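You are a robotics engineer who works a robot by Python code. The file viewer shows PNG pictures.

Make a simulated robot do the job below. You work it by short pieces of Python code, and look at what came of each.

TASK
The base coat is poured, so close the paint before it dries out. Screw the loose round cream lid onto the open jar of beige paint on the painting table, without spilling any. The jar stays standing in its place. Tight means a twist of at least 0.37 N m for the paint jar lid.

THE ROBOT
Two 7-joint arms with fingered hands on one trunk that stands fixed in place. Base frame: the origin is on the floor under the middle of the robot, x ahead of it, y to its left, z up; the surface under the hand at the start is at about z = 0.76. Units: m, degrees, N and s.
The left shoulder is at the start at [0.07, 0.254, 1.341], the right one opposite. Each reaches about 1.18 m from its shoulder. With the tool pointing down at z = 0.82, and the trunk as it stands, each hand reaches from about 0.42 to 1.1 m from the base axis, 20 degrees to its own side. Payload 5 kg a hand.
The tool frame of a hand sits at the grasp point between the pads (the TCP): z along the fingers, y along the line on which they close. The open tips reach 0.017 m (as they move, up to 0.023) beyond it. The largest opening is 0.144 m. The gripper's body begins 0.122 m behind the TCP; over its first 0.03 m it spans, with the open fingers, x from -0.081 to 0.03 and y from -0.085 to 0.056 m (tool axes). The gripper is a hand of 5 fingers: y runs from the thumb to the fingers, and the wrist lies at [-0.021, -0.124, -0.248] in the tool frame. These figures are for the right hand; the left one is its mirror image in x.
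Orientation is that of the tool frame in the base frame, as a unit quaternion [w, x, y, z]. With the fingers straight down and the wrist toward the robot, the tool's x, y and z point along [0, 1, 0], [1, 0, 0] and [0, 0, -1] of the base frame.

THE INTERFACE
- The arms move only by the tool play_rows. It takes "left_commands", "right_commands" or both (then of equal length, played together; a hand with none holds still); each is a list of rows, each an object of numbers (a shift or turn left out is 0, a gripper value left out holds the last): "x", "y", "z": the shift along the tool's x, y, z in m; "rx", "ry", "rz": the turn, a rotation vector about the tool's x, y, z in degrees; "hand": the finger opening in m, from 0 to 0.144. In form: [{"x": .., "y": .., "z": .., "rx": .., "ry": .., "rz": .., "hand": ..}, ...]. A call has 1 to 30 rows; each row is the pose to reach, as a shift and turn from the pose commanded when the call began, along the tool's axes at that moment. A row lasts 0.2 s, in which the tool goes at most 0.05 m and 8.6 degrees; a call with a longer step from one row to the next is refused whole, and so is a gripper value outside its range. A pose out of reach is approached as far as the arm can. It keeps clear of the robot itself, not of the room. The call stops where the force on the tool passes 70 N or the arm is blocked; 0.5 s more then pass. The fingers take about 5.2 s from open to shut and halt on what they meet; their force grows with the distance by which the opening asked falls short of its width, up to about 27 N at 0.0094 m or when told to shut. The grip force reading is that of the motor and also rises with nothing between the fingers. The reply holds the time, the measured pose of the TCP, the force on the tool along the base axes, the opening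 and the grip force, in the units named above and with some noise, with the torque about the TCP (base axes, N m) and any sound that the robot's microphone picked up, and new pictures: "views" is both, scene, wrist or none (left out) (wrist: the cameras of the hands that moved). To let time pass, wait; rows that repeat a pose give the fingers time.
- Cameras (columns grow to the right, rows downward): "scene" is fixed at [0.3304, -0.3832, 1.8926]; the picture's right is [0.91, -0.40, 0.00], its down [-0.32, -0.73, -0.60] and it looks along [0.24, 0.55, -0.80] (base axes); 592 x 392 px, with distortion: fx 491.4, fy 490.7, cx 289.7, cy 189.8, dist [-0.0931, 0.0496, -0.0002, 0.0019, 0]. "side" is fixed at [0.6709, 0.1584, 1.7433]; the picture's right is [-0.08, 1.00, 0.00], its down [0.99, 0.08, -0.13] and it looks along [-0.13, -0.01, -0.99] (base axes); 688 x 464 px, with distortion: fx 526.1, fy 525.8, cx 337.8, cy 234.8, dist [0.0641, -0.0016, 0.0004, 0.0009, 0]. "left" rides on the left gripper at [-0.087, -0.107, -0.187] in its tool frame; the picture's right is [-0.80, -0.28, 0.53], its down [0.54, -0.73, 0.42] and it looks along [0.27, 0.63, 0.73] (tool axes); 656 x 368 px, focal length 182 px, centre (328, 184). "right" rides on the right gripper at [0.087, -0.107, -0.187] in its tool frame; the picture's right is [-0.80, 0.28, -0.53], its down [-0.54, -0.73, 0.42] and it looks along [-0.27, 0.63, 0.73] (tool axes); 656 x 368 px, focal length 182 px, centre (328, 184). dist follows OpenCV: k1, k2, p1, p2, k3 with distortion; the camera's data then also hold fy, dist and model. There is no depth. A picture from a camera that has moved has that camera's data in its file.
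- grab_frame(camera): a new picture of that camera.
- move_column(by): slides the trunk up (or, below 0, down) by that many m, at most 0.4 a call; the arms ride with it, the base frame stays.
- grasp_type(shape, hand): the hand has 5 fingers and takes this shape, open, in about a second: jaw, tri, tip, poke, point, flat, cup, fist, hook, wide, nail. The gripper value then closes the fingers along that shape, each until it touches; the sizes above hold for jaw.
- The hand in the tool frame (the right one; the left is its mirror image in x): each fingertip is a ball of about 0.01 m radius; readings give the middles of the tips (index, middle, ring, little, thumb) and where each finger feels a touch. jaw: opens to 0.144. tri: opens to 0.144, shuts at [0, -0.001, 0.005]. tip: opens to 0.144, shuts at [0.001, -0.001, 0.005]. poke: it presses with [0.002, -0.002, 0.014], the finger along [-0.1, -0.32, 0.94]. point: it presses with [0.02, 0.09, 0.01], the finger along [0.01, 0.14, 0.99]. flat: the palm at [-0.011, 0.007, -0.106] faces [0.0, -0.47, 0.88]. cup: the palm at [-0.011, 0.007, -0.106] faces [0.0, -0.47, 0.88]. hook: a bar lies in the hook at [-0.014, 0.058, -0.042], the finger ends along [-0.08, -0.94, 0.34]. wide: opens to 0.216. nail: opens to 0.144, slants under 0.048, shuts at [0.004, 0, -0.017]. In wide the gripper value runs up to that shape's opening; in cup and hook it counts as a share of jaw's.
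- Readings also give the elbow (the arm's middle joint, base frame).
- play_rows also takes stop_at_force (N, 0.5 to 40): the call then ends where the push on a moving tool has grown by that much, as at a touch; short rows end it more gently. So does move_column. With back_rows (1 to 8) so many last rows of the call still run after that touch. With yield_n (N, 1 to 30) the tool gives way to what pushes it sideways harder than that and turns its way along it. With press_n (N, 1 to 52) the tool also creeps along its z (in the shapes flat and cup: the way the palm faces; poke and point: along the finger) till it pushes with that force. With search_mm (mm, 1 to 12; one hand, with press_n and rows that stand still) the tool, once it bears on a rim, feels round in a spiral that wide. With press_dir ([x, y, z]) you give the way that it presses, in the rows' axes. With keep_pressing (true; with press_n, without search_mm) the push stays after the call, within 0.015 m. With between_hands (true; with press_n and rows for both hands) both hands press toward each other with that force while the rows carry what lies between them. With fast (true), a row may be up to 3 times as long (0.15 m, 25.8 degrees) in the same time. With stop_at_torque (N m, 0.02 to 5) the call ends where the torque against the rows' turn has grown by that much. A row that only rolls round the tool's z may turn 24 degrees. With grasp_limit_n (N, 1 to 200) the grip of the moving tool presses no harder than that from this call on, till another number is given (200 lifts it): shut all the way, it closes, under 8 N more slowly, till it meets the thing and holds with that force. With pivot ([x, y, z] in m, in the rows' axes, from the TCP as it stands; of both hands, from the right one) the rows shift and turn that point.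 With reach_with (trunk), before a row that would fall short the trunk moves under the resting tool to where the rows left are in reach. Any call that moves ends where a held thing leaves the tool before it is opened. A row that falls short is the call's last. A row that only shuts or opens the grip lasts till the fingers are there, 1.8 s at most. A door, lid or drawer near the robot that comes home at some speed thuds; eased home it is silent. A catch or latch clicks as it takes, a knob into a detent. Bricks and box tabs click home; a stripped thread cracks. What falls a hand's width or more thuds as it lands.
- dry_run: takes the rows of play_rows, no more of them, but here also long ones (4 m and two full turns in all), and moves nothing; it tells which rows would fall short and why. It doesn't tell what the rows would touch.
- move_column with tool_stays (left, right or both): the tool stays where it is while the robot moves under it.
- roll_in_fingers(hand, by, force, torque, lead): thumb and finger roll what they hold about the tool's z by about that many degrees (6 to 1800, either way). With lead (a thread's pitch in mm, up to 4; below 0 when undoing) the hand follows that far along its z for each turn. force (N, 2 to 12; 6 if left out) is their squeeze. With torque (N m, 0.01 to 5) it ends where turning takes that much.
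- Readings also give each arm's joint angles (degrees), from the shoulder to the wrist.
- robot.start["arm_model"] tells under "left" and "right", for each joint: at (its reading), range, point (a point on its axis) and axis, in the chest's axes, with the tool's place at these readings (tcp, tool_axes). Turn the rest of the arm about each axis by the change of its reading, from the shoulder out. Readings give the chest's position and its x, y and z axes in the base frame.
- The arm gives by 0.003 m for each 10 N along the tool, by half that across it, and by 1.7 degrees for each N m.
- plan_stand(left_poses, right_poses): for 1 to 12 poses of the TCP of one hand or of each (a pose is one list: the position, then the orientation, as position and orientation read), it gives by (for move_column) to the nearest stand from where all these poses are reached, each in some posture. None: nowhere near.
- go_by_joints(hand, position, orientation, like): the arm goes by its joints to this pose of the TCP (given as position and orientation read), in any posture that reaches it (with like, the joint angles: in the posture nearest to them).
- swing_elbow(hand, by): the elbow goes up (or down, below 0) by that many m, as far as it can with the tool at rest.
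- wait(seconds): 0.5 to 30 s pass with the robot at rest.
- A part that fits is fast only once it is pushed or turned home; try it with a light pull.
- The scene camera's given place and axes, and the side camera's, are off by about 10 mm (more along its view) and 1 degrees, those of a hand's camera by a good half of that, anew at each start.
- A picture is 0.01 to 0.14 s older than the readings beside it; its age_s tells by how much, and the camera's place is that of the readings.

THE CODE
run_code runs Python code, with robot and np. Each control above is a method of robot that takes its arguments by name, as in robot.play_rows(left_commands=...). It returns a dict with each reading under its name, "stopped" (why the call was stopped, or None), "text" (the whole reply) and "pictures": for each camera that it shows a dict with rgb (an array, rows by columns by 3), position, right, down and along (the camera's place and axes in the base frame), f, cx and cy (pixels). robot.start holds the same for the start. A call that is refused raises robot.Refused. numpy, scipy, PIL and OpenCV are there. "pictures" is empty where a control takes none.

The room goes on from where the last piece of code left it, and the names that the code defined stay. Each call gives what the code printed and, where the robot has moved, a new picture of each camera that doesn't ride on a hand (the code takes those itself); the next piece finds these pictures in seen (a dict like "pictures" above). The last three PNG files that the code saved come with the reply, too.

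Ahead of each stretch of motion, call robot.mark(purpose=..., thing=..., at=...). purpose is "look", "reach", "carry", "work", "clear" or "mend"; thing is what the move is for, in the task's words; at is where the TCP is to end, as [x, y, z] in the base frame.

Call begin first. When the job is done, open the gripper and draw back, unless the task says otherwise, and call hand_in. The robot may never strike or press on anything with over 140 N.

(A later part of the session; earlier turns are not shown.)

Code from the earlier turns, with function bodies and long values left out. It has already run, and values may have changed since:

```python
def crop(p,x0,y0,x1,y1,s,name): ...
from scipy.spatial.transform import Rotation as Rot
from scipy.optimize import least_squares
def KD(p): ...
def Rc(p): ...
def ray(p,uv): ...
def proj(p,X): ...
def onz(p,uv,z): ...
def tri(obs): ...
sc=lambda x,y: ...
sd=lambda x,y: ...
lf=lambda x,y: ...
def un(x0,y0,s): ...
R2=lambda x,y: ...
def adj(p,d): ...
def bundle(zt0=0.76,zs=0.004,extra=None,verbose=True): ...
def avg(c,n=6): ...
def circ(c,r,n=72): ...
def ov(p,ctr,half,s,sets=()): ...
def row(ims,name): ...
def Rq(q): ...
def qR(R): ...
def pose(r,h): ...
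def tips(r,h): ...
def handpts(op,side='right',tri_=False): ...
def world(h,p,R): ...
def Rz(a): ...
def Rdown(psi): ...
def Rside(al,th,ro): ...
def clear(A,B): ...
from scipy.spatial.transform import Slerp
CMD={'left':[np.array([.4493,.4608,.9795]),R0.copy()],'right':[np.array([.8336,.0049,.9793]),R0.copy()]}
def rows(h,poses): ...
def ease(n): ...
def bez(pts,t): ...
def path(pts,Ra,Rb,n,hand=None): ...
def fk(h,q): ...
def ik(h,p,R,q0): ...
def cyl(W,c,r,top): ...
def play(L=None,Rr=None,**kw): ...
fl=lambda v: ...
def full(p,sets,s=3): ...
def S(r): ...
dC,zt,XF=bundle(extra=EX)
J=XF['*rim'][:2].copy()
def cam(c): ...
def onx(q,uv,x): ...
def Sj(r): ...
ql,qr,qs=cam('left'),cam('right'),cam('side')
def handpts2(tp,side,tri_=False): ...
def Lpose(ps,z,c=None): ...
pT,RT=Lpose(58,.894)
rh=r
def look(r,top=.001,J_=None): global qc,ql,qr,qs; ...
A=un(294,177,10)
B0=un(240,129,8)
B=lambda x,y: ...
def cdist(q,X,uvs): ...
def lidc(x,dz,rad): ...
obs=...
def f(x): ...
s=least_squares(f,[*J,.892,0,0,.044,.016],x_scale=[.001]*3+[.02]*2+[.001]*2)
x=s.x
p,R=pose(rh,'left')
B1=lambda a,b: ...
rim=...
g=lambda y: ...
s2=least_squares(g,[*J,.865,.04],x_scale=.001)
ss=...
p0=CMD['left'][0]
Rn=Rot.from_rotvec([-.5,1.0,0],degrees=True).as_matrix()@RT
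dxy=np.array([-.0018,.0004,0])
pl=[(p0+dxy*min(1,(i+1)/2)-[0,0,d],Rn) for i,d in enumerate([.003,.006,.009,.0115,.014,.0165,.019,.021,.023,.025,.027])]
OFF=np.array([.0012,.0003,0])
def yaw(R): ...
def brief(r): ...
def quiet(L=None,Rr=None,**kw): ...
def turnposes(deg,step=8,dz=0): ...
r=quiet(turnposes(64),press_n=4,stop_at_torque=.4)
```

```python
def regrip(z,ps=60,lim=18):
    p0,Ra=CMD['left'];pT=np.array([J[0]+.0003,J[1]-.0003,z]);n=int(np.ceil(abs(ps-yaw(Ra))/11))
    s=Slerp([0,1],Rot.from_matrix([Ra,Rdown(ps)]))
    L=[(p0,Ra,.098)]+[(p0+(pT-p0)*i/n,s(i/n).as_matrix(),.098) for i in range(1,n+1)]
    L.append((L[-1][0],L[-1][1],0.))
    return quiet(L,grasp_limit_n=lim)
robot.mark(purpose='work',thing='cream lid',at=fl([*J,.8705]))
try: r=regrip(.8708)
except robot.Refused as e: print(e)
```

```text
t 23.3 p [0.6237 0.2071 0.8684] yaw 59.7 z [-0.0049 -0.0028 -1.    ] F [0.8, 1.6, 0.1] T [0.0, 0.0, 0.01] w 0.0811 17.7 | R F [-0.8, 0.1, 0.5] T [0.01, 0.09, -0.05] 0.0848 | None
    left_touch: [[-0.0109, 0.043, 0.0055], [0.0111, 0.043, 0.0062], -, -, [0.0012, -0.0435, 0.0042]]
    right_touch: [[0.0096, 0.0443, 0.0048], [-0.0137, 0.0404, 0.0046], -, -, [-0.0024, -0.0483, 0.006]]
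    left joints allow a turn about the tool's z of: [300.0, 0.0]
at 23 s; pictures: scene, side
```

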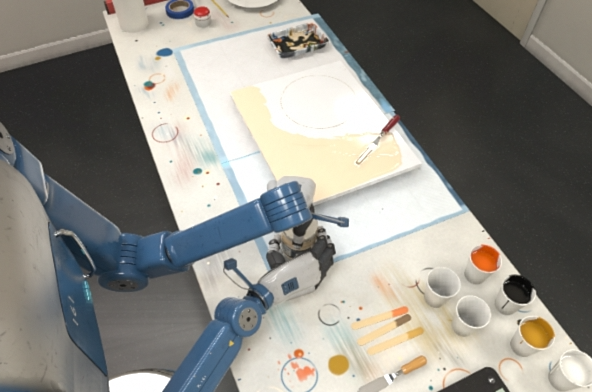

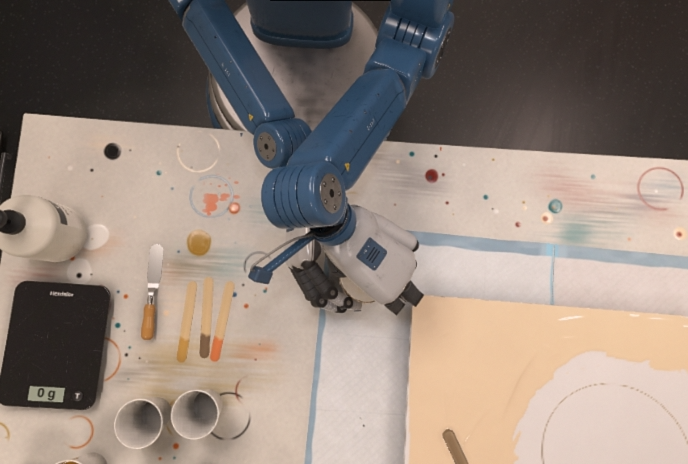

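```python
r=quiet(turnposes(60),press_n=4,stop_at_torque=.4)
look(r,top=-.002)
```

```text
t 25.3 p [0.623  0.2067 0.8678] yaw -0.2 z [-0.0028 -0.0028 -1.    ] F [0.3, -0.5, 2.8] T [0.02, 0.12, 0.07] w 0.0807 17.9 | R F [0.1, 0.0, 0.6] T [0.07, 0.09, -0.07] 0.0848 | None
    left_touch: [[-0.0107, 0.0419, 0.0061], [0.0109, 0.0427, 0.0063], -, -, [0.0009, -0.044, 0.0035]]
    right_touch: [[0.01, 0.0432, 0.0049], [-0.0144, 0.04, 0.005], -, -, [-0.0017, -0.0496, 0.0065]]
    left joints allow a turn about the tool's z of: [240.0, -60.0]
crop 285 171 10
crop 241 130 8
crop 285 171 10
crop 241 130 8
crop 306 215 8
crop 193 154 6
at 25 s; pictures: scene, side, a.png, b.png, c.png
```

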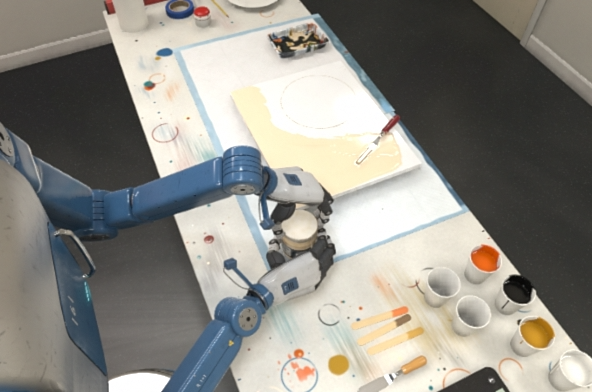

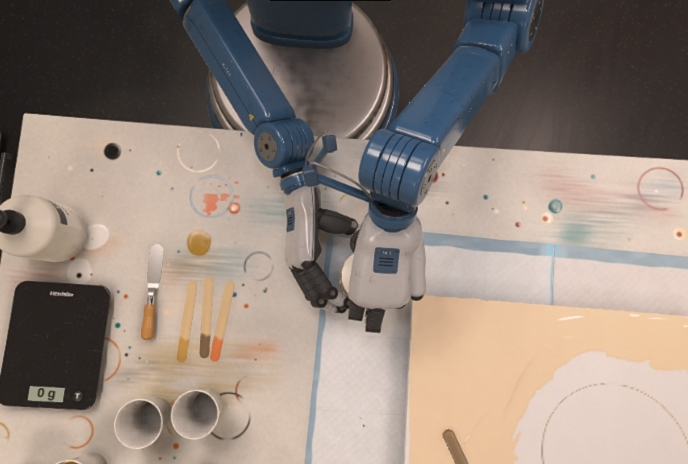

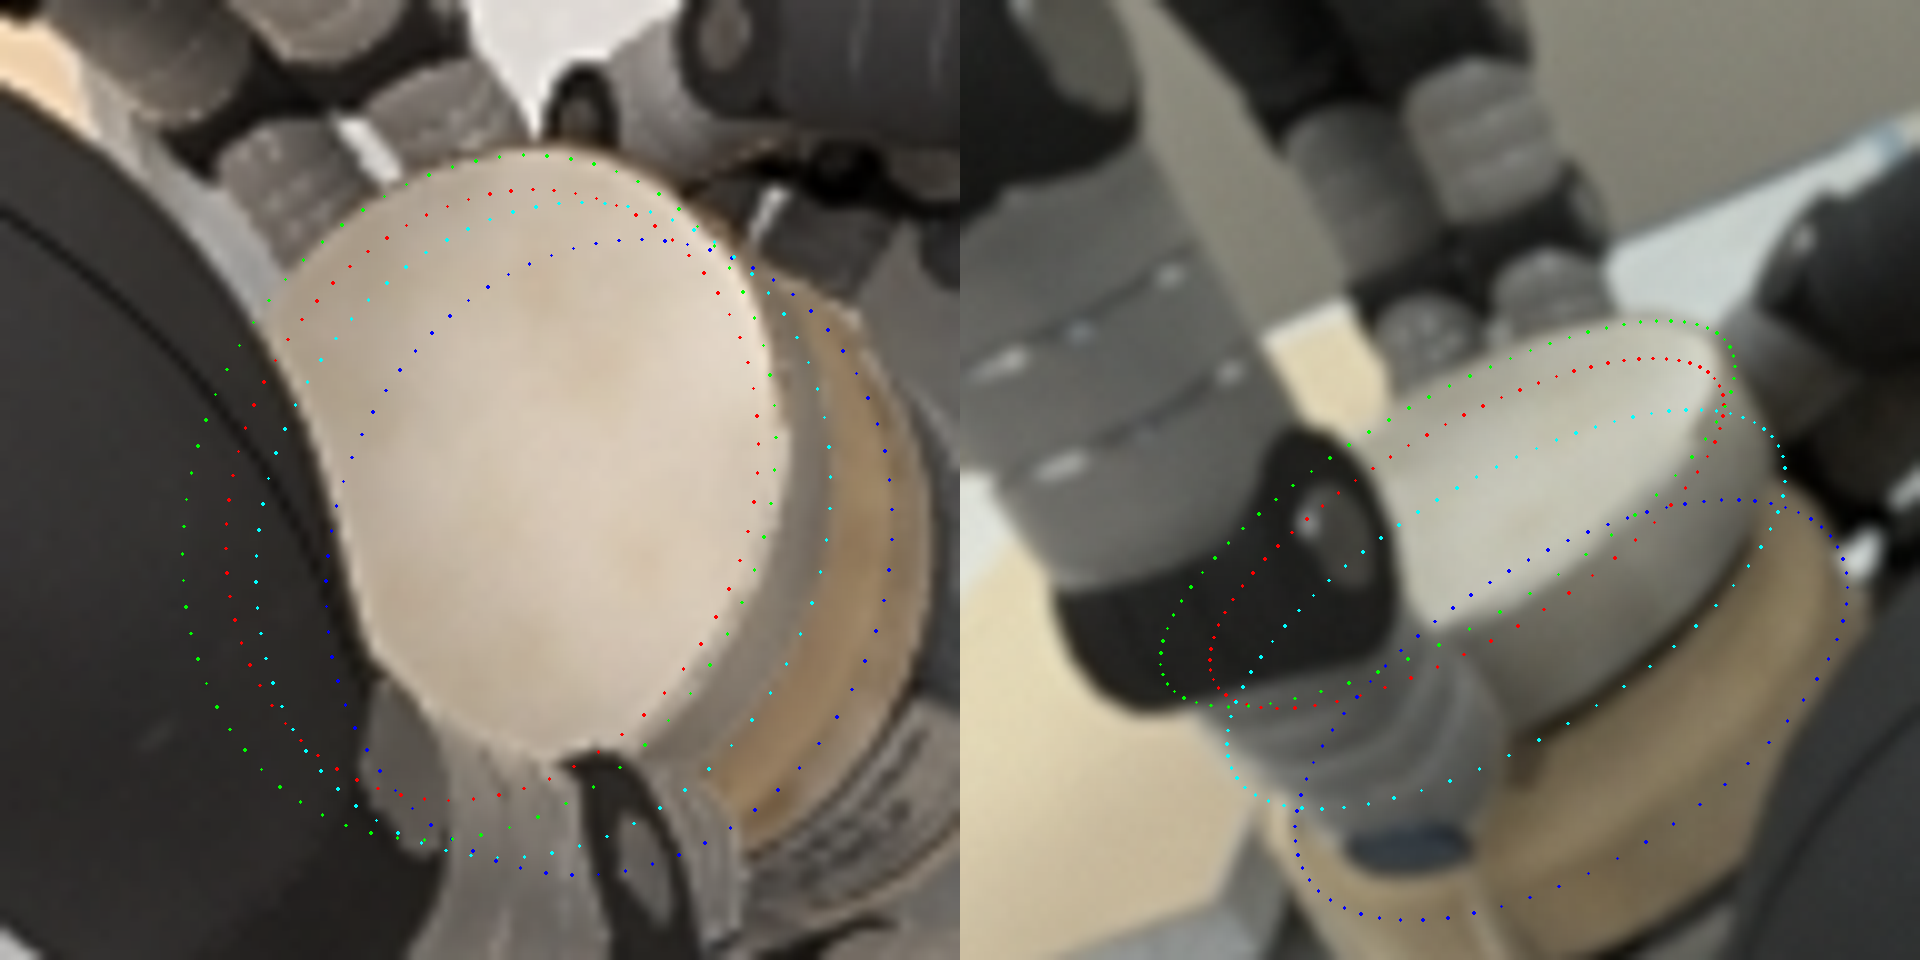

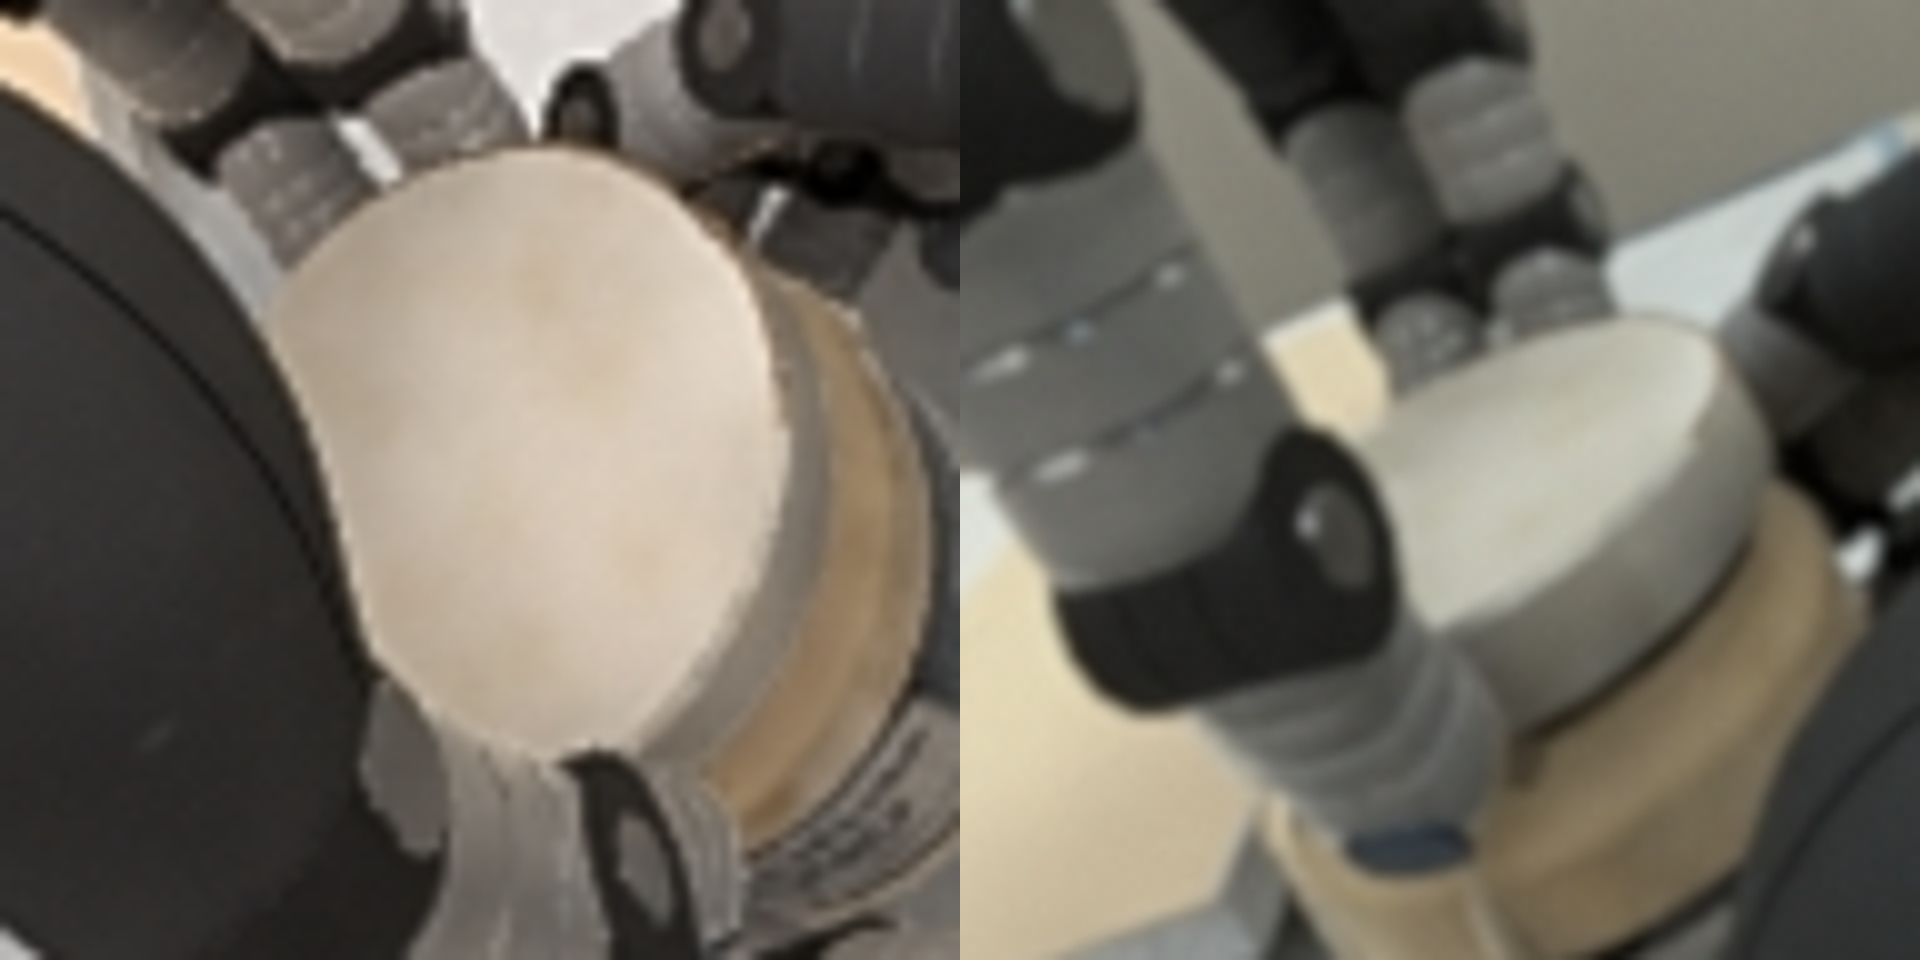

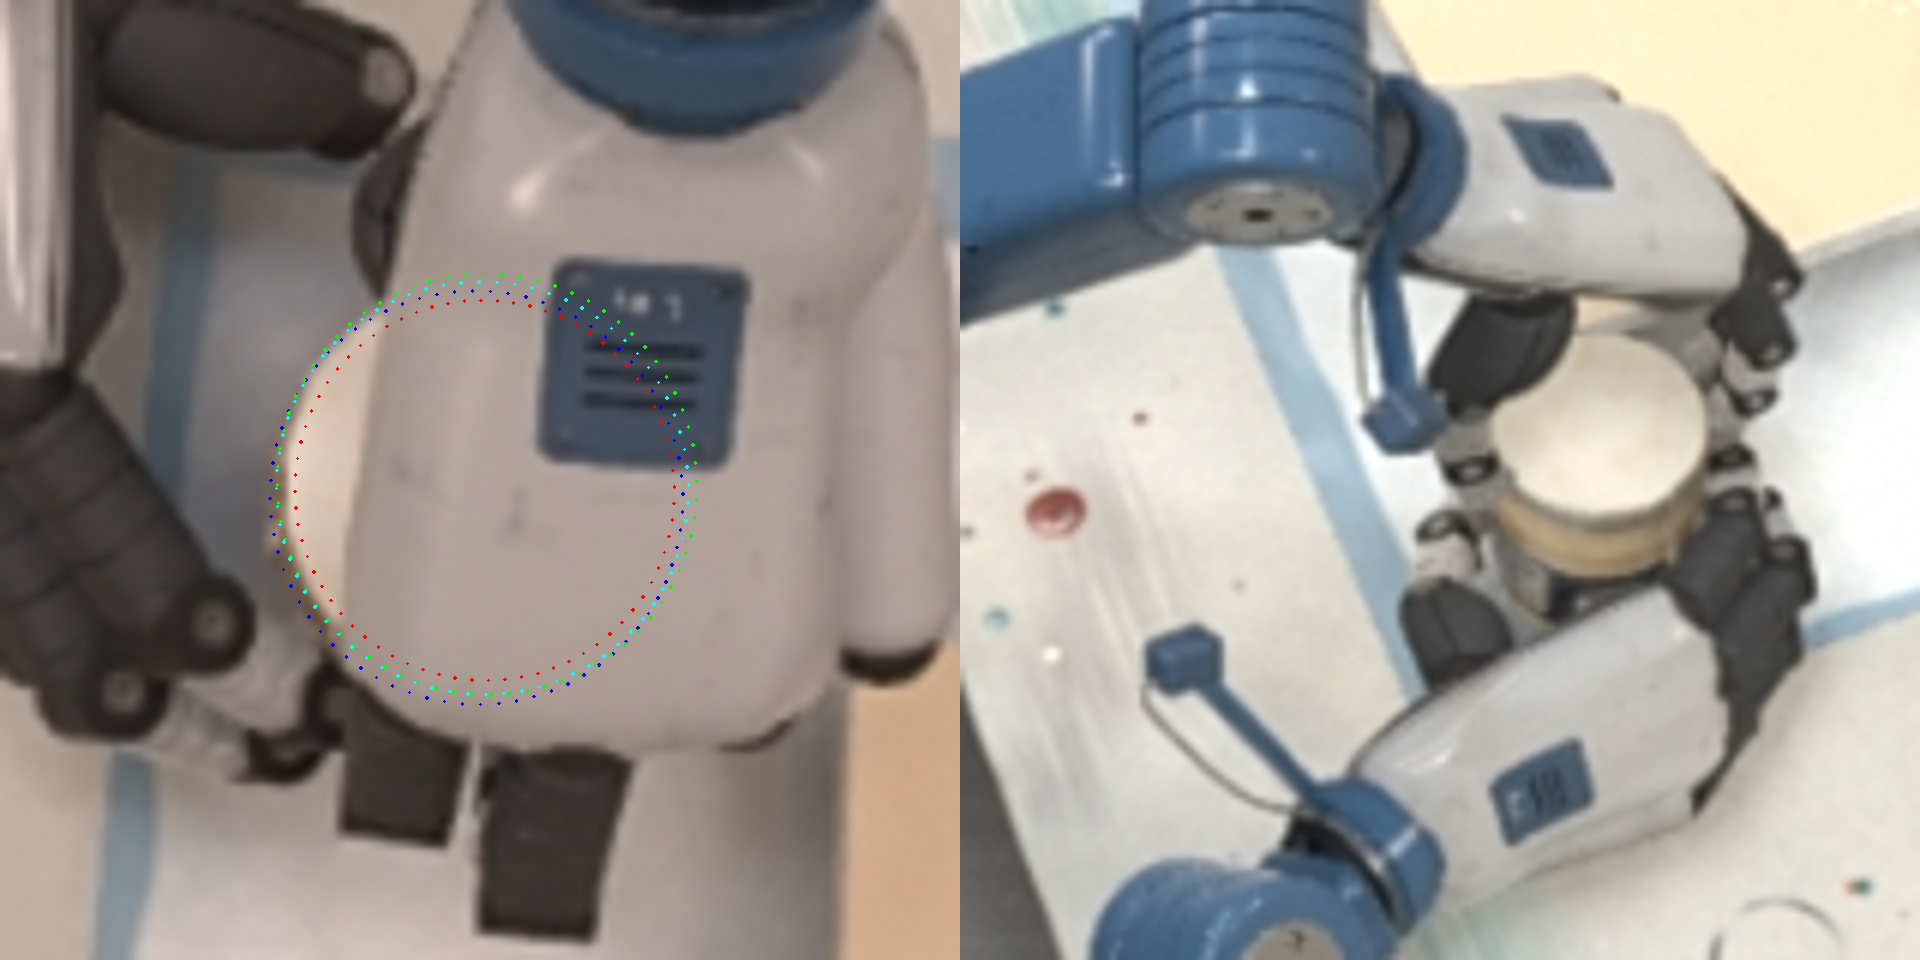

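```python
RP=[qr];total=124
def stroke(z,lim=20,tq=.4):
    global total
    a=regrip(z,lim=lim)
    assert a['stopped'] is None and a['left_grasp_force']>10 and .076<a['left_gripper_width']<.086
    y0=yaw(pose(a,'left')[1])
    b=quiet(turnposes(60,step=7.5),press_n=4,stop_at_torque=tq)
    total+=y0-yaw(pose(b,'left')[1]);print('TOTAL',total);RP.append(cam('right'));return b
for k in range(2):
    r=stroke(.8703-.0004*k)
    if r['stopped'] or r['left_torque'][2]>.25: break
look(r,top=-.002)
```

```text
t 29.4 p [0.625  0.2073 0.8682] yaw 60.2 z [-0.0005 -0.0019 -1.    ] F [0.9, 0.7, 0.1] T [0.02, 0.0, 0.0] w 0.08 19.6 | R F [0.9, 0.2, 0.5] T [0.07, 0.07, -0.03] 0.0848 | None
    left_touch: [[-0.0097, 0.0428, 0.0057], [0.0101, 0.0421, 0.0069], -, -, [-0.0014, -0.0442, 0.0041]]
    right_touch: [[0.0097, 0.0437, 0.0052], [-0.0145, 0.0397, 0.0035], -, -, [-0.0026, -0.0485, 0.0058]]
    left joints allow a turn about the tool's z of: [300.0, 0.0]
t 31.4 p [0.6236 0.2062 0.8684] yaw 0.2 z [ 0.0014  0.0042 -1.    ] F [-0.5, -0.9, 2.9] T [-0.05, 0.11, 0.02] w 0.0799 19.7 | R F [-0.7, -1.2, 1.3] T [0.08, 0.12, -0.02] 0.0848 | None
    left_touch: [[-0.0103, 0.0419, 0.0055], [0.0101, 0.0424, 0.0049], -, -, [-0.0013, -0.0459, 0.0048]]
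    right_touch: [[0.0097, 0.0442, 0.0047], [-0.0138, 0.04, 0.0037], -, -, [-0.001, -0.0489, 0.0056]]
    left joints allow a turn about the tool's z of: [240.0, -60.0]
TOTAL 184.04168827841724
t 36.0 p [0.6238 0.2084 0.8671] yaw 60.0 z [-0.0045 -0.0091 -0.9999] F [0.4, 0.4, -0.2] T [-0.06, 0.05, 0.01] w 0.0798 20.2 | R F [0.8, 1.0, 0.3] T [-0.01, 0.03, -0.02] 0.0842 | None
    left_touch: [[-0.0114, 0.0411, 0.0058], [0.0115, 0.0402, 0.0054], -, -, [0.0, -0.0445, 0.0031]]
    right_touch: [[0.0105, 0.0448, 0.0051], [-0.0154, 0.0403, 0.0039], -, -, [-0.0018, -0.0493, 0.0059]]
    left joints allow a turn about the tool's z of: [300.0, 0.0]
t 38.2 p [0.6244 0.208  0.8664] yaw 0.2 z [ 0.0014 -0.0071 -1.    ] F [2.8, -2.1, 1.9] T [-0.01, -0.01, 0.09] w 0.0787 19.8 | R F [-0.7, -0.1, 0.9] T [0.02, 0.01, -0.04] 0.0841 | None
    left_touch: [[-0.0109, 0.0406, 0.0058], [0.0108, 0.0422, 0.0049], -, -, [0.0003, -0.0445, 0.0037]]
    right_touch: [[0.0102, 0.0438, 0.0053], [-0.014, 0.0397, 0.0037], -, -, [-0.0022, -0.0491, 0.0064]]
    left joints allow a turn about the tool's z of: [240.0, -60.0]
TOTAL 243.86130323288882
crop 286 171 10
crop 240 130 8
crop 286 171 10
crop 240 130 8
crop 306 215 8
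crop 193 154 6
at 38 s; pictures: scene, side, a.png, b.png, c.png
```

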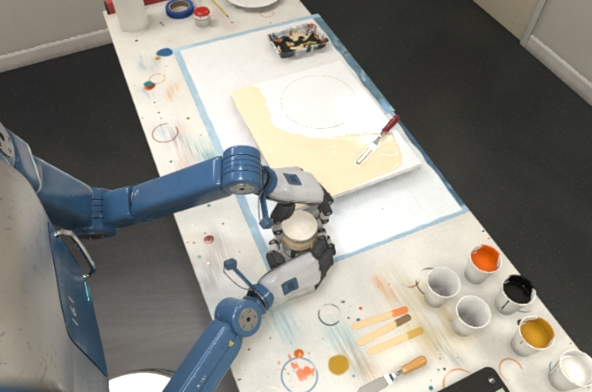

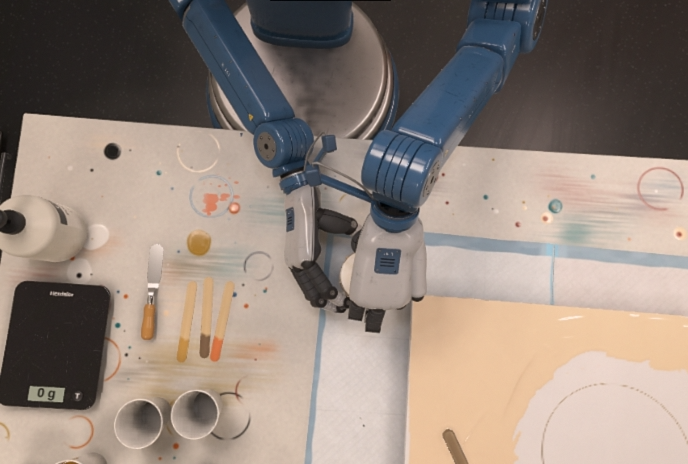

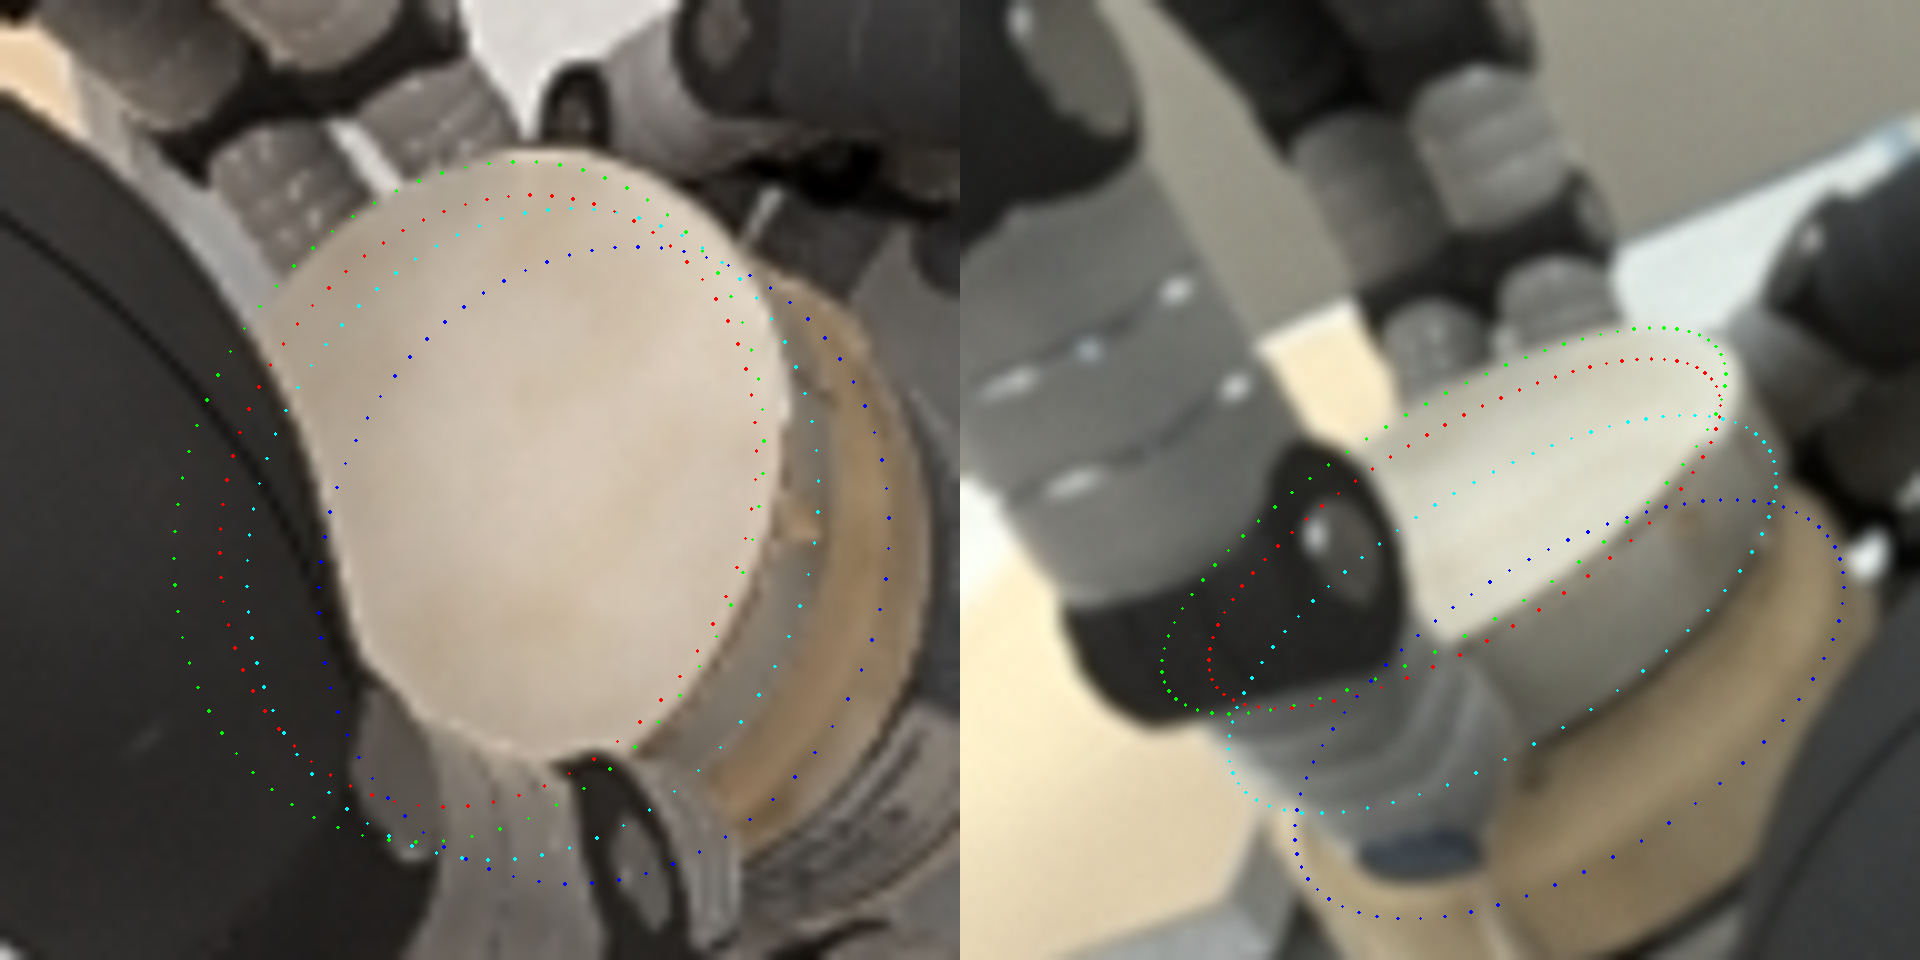

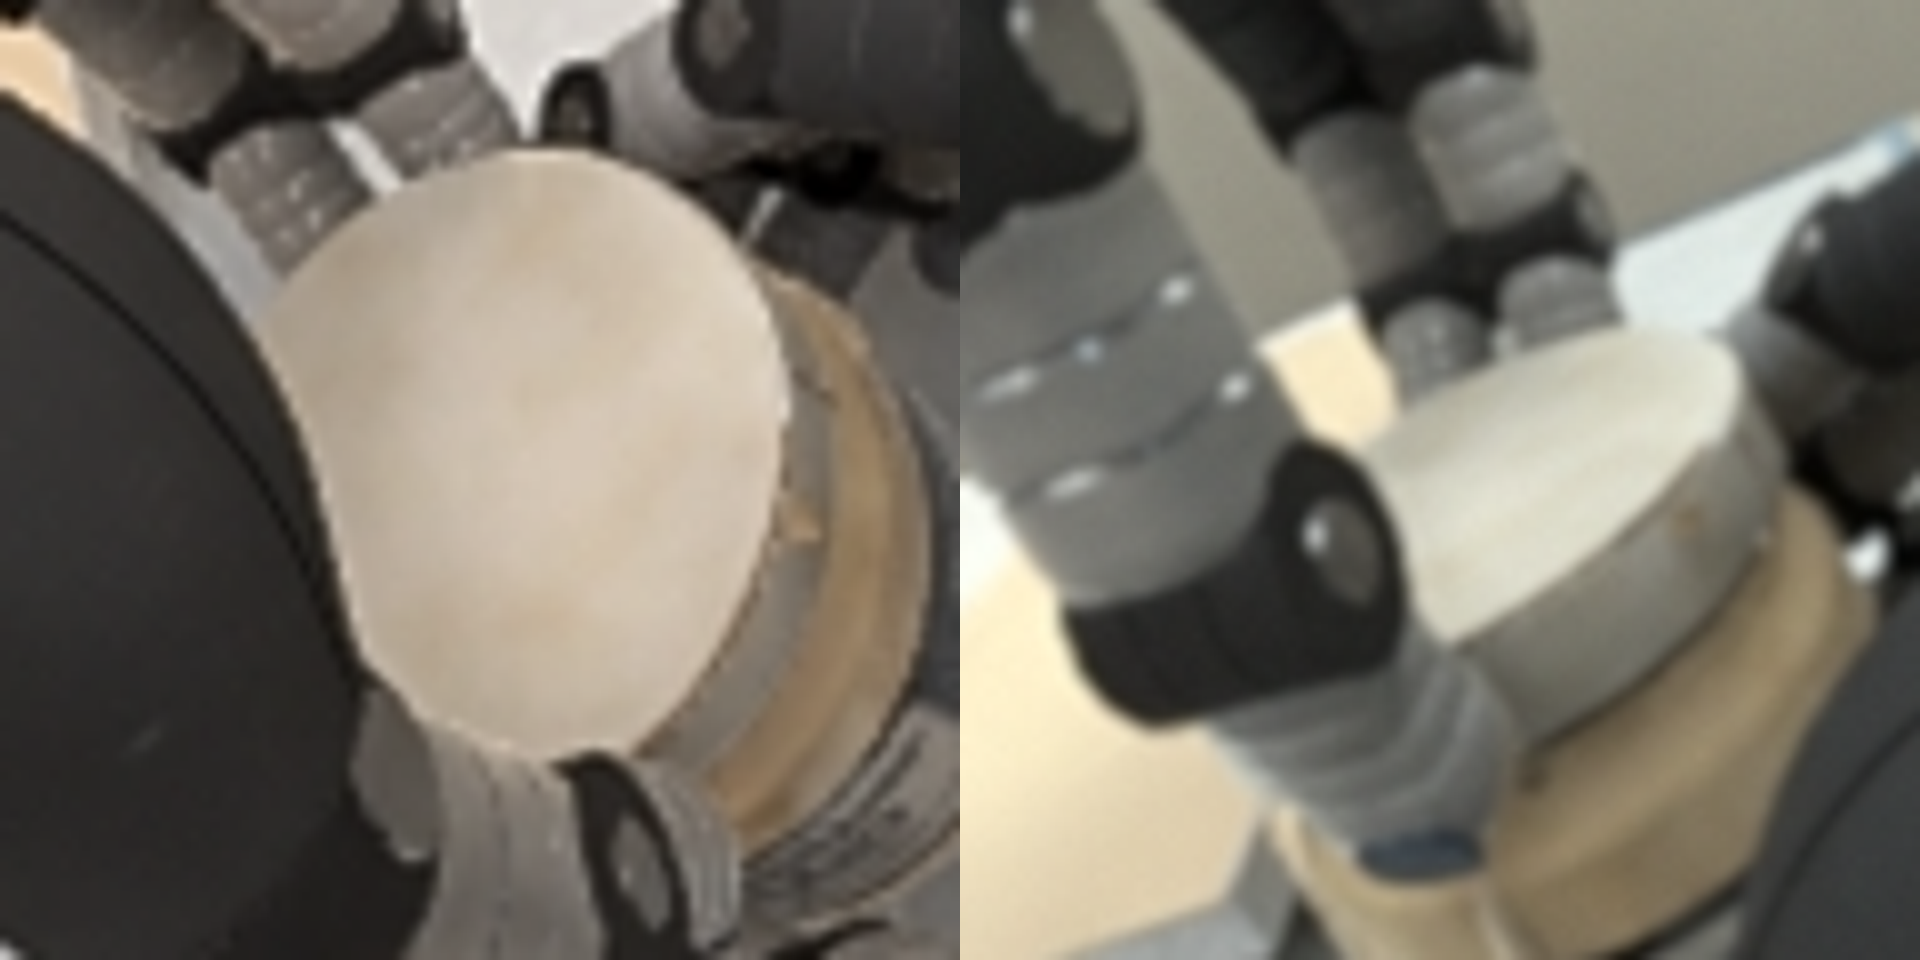

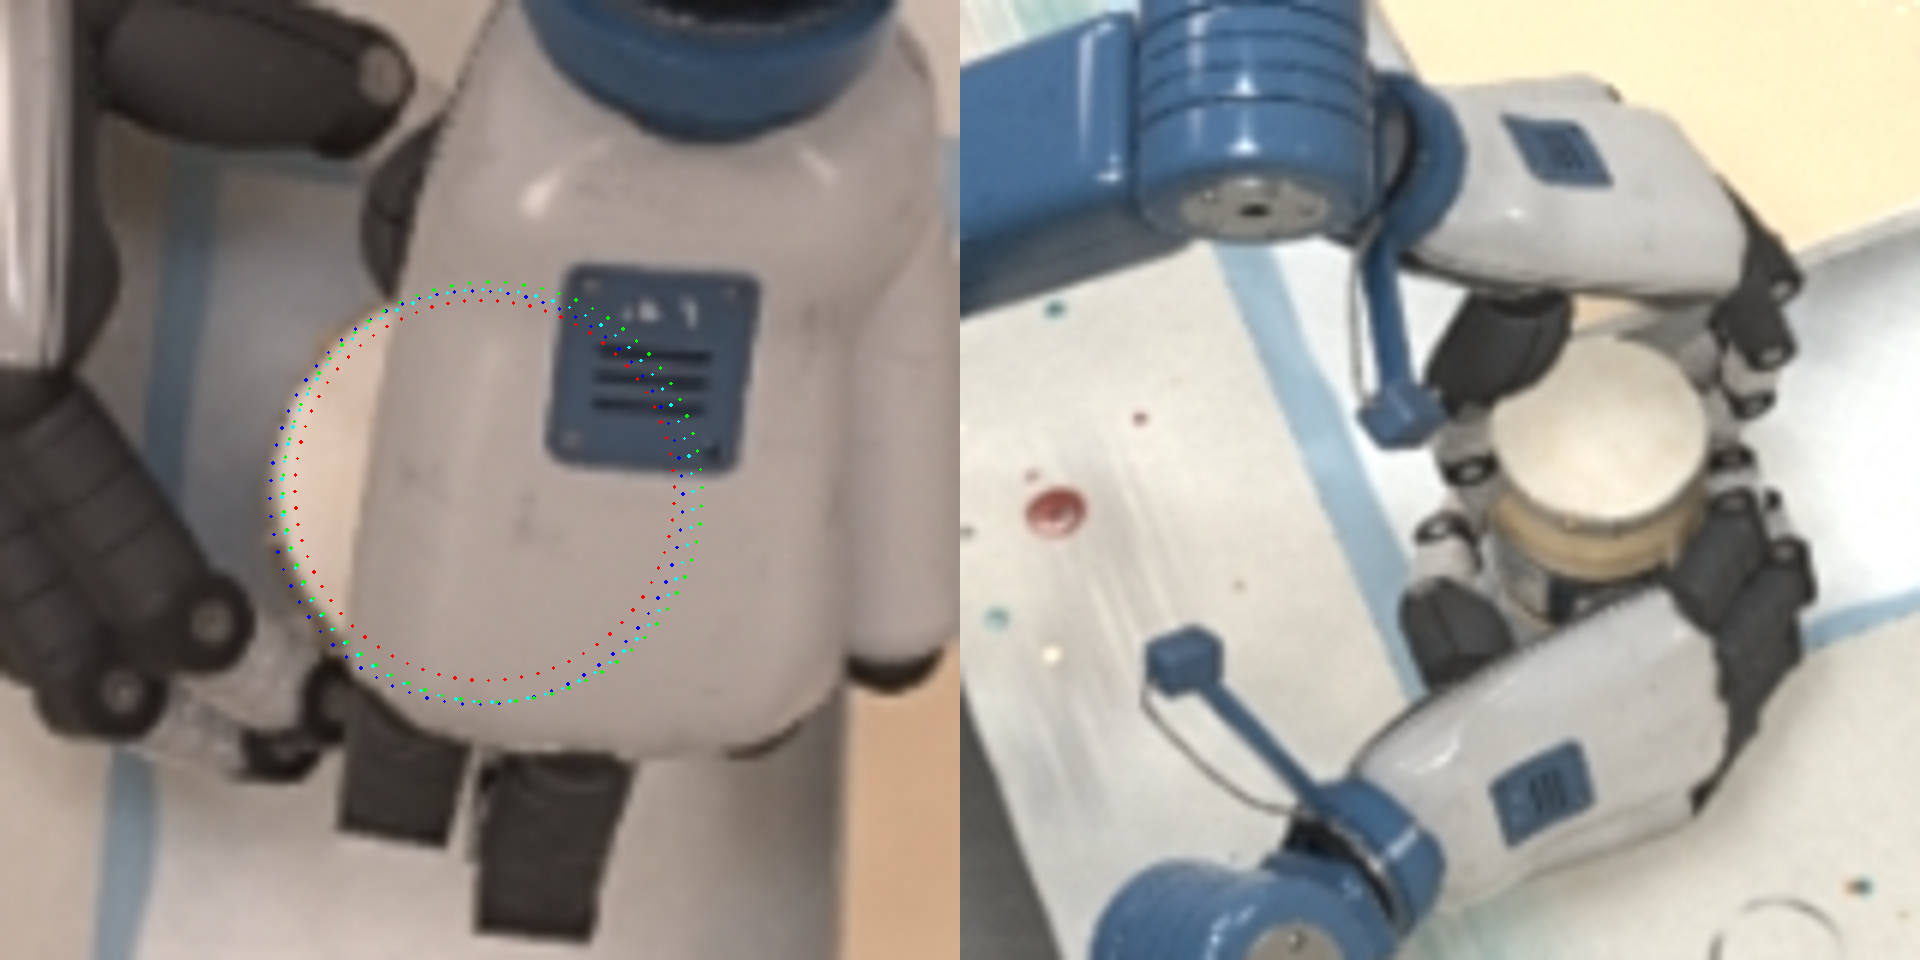

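```python
def stroke(z,lim=20,tq=.3,step=4.5):
    global total
    a=regrip(z,lim=lim)
    assert a['stopped'] is None and a['left_grasp_force']>10 and .076<a['left_gripper_width']<.086
    y0=yaw(pose(a,'left')[1])
    b=quiet(turnposes(60,step=step),press_n=4,stop_at_torque=tq)
    total+=y0-yaw(pose(b,'left')[1]);print('TOTAL',total);RP.append(cam('right'));return b
r=stroke(.8695)
look(r,top=-.002)
```

```text
t 42.4 p [0.6235 0.2058 0.8686] yaw 59.6 z [-0.0039  0.001  -1.    ] F [-0.5, 0.4, -0.7] T [-0.01, 0.01, -0.03] w 0.0812 19.9 | R F [1.8, 0.1, 0.9] T [0.07, 0.14, 0.06] 0.0838 | None
    left_touch: [[-0.0119, 0.0429, 0.0059], [0.0104, 0.0444, 0.0058], -, -, [-0.0009, -0.0445, 0.0039]]
    right_touch: [[0.009, 0.0438, 0.0052], [-0.0143, 0.0396, 0.0036], -, -, [-0.0024, -0.0486, 0.006]]
    left joints allow a turn about the tool's z of: [300.0, 0.0]
t 43.9 p [0.6236 0.2062 0.8669] yaw 44.5 z [-0.0063  0.0005 -1.    ] F [-0.9, -1.6, 1.4] T [0.0, 0.02, 0.18] w 0.0804 19.9 | R F [-0.3, 0.9, 0.7] T [0.05, 0.02, -0.17] 0.0838 | stopped in row 5 (left hand): the torque grew by the amount asked; the commanded pose is now the measured one
    left_touch: [[-0.0113, 0.0427, 0.0064], [0.0104, 0.0425, 0.0058], -, -, [-0.0019, -0.0434, 0.0039]]
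    right_touch: [[0.0101, 0.0441, 0.0054], [-0.0137, 0.0399, 0.0042], -, -, [-0.0018, -0.0487, 0.006]]
    left joints allow a turn about the tool's z of: [280.0, -20.0]
    stopped in row 5 (left hand): the torque grew by the amount asked; the commanded pose is now the measured one
TOTAL 259.02073006105826
crop 287 171 10
crop 239 130 8
crop 287 171 10
crop 239 130 8
crop 306 215 8
crop 193 154 6
at 44 s; pictures: scene, side, a.png, b.png, c.png
```

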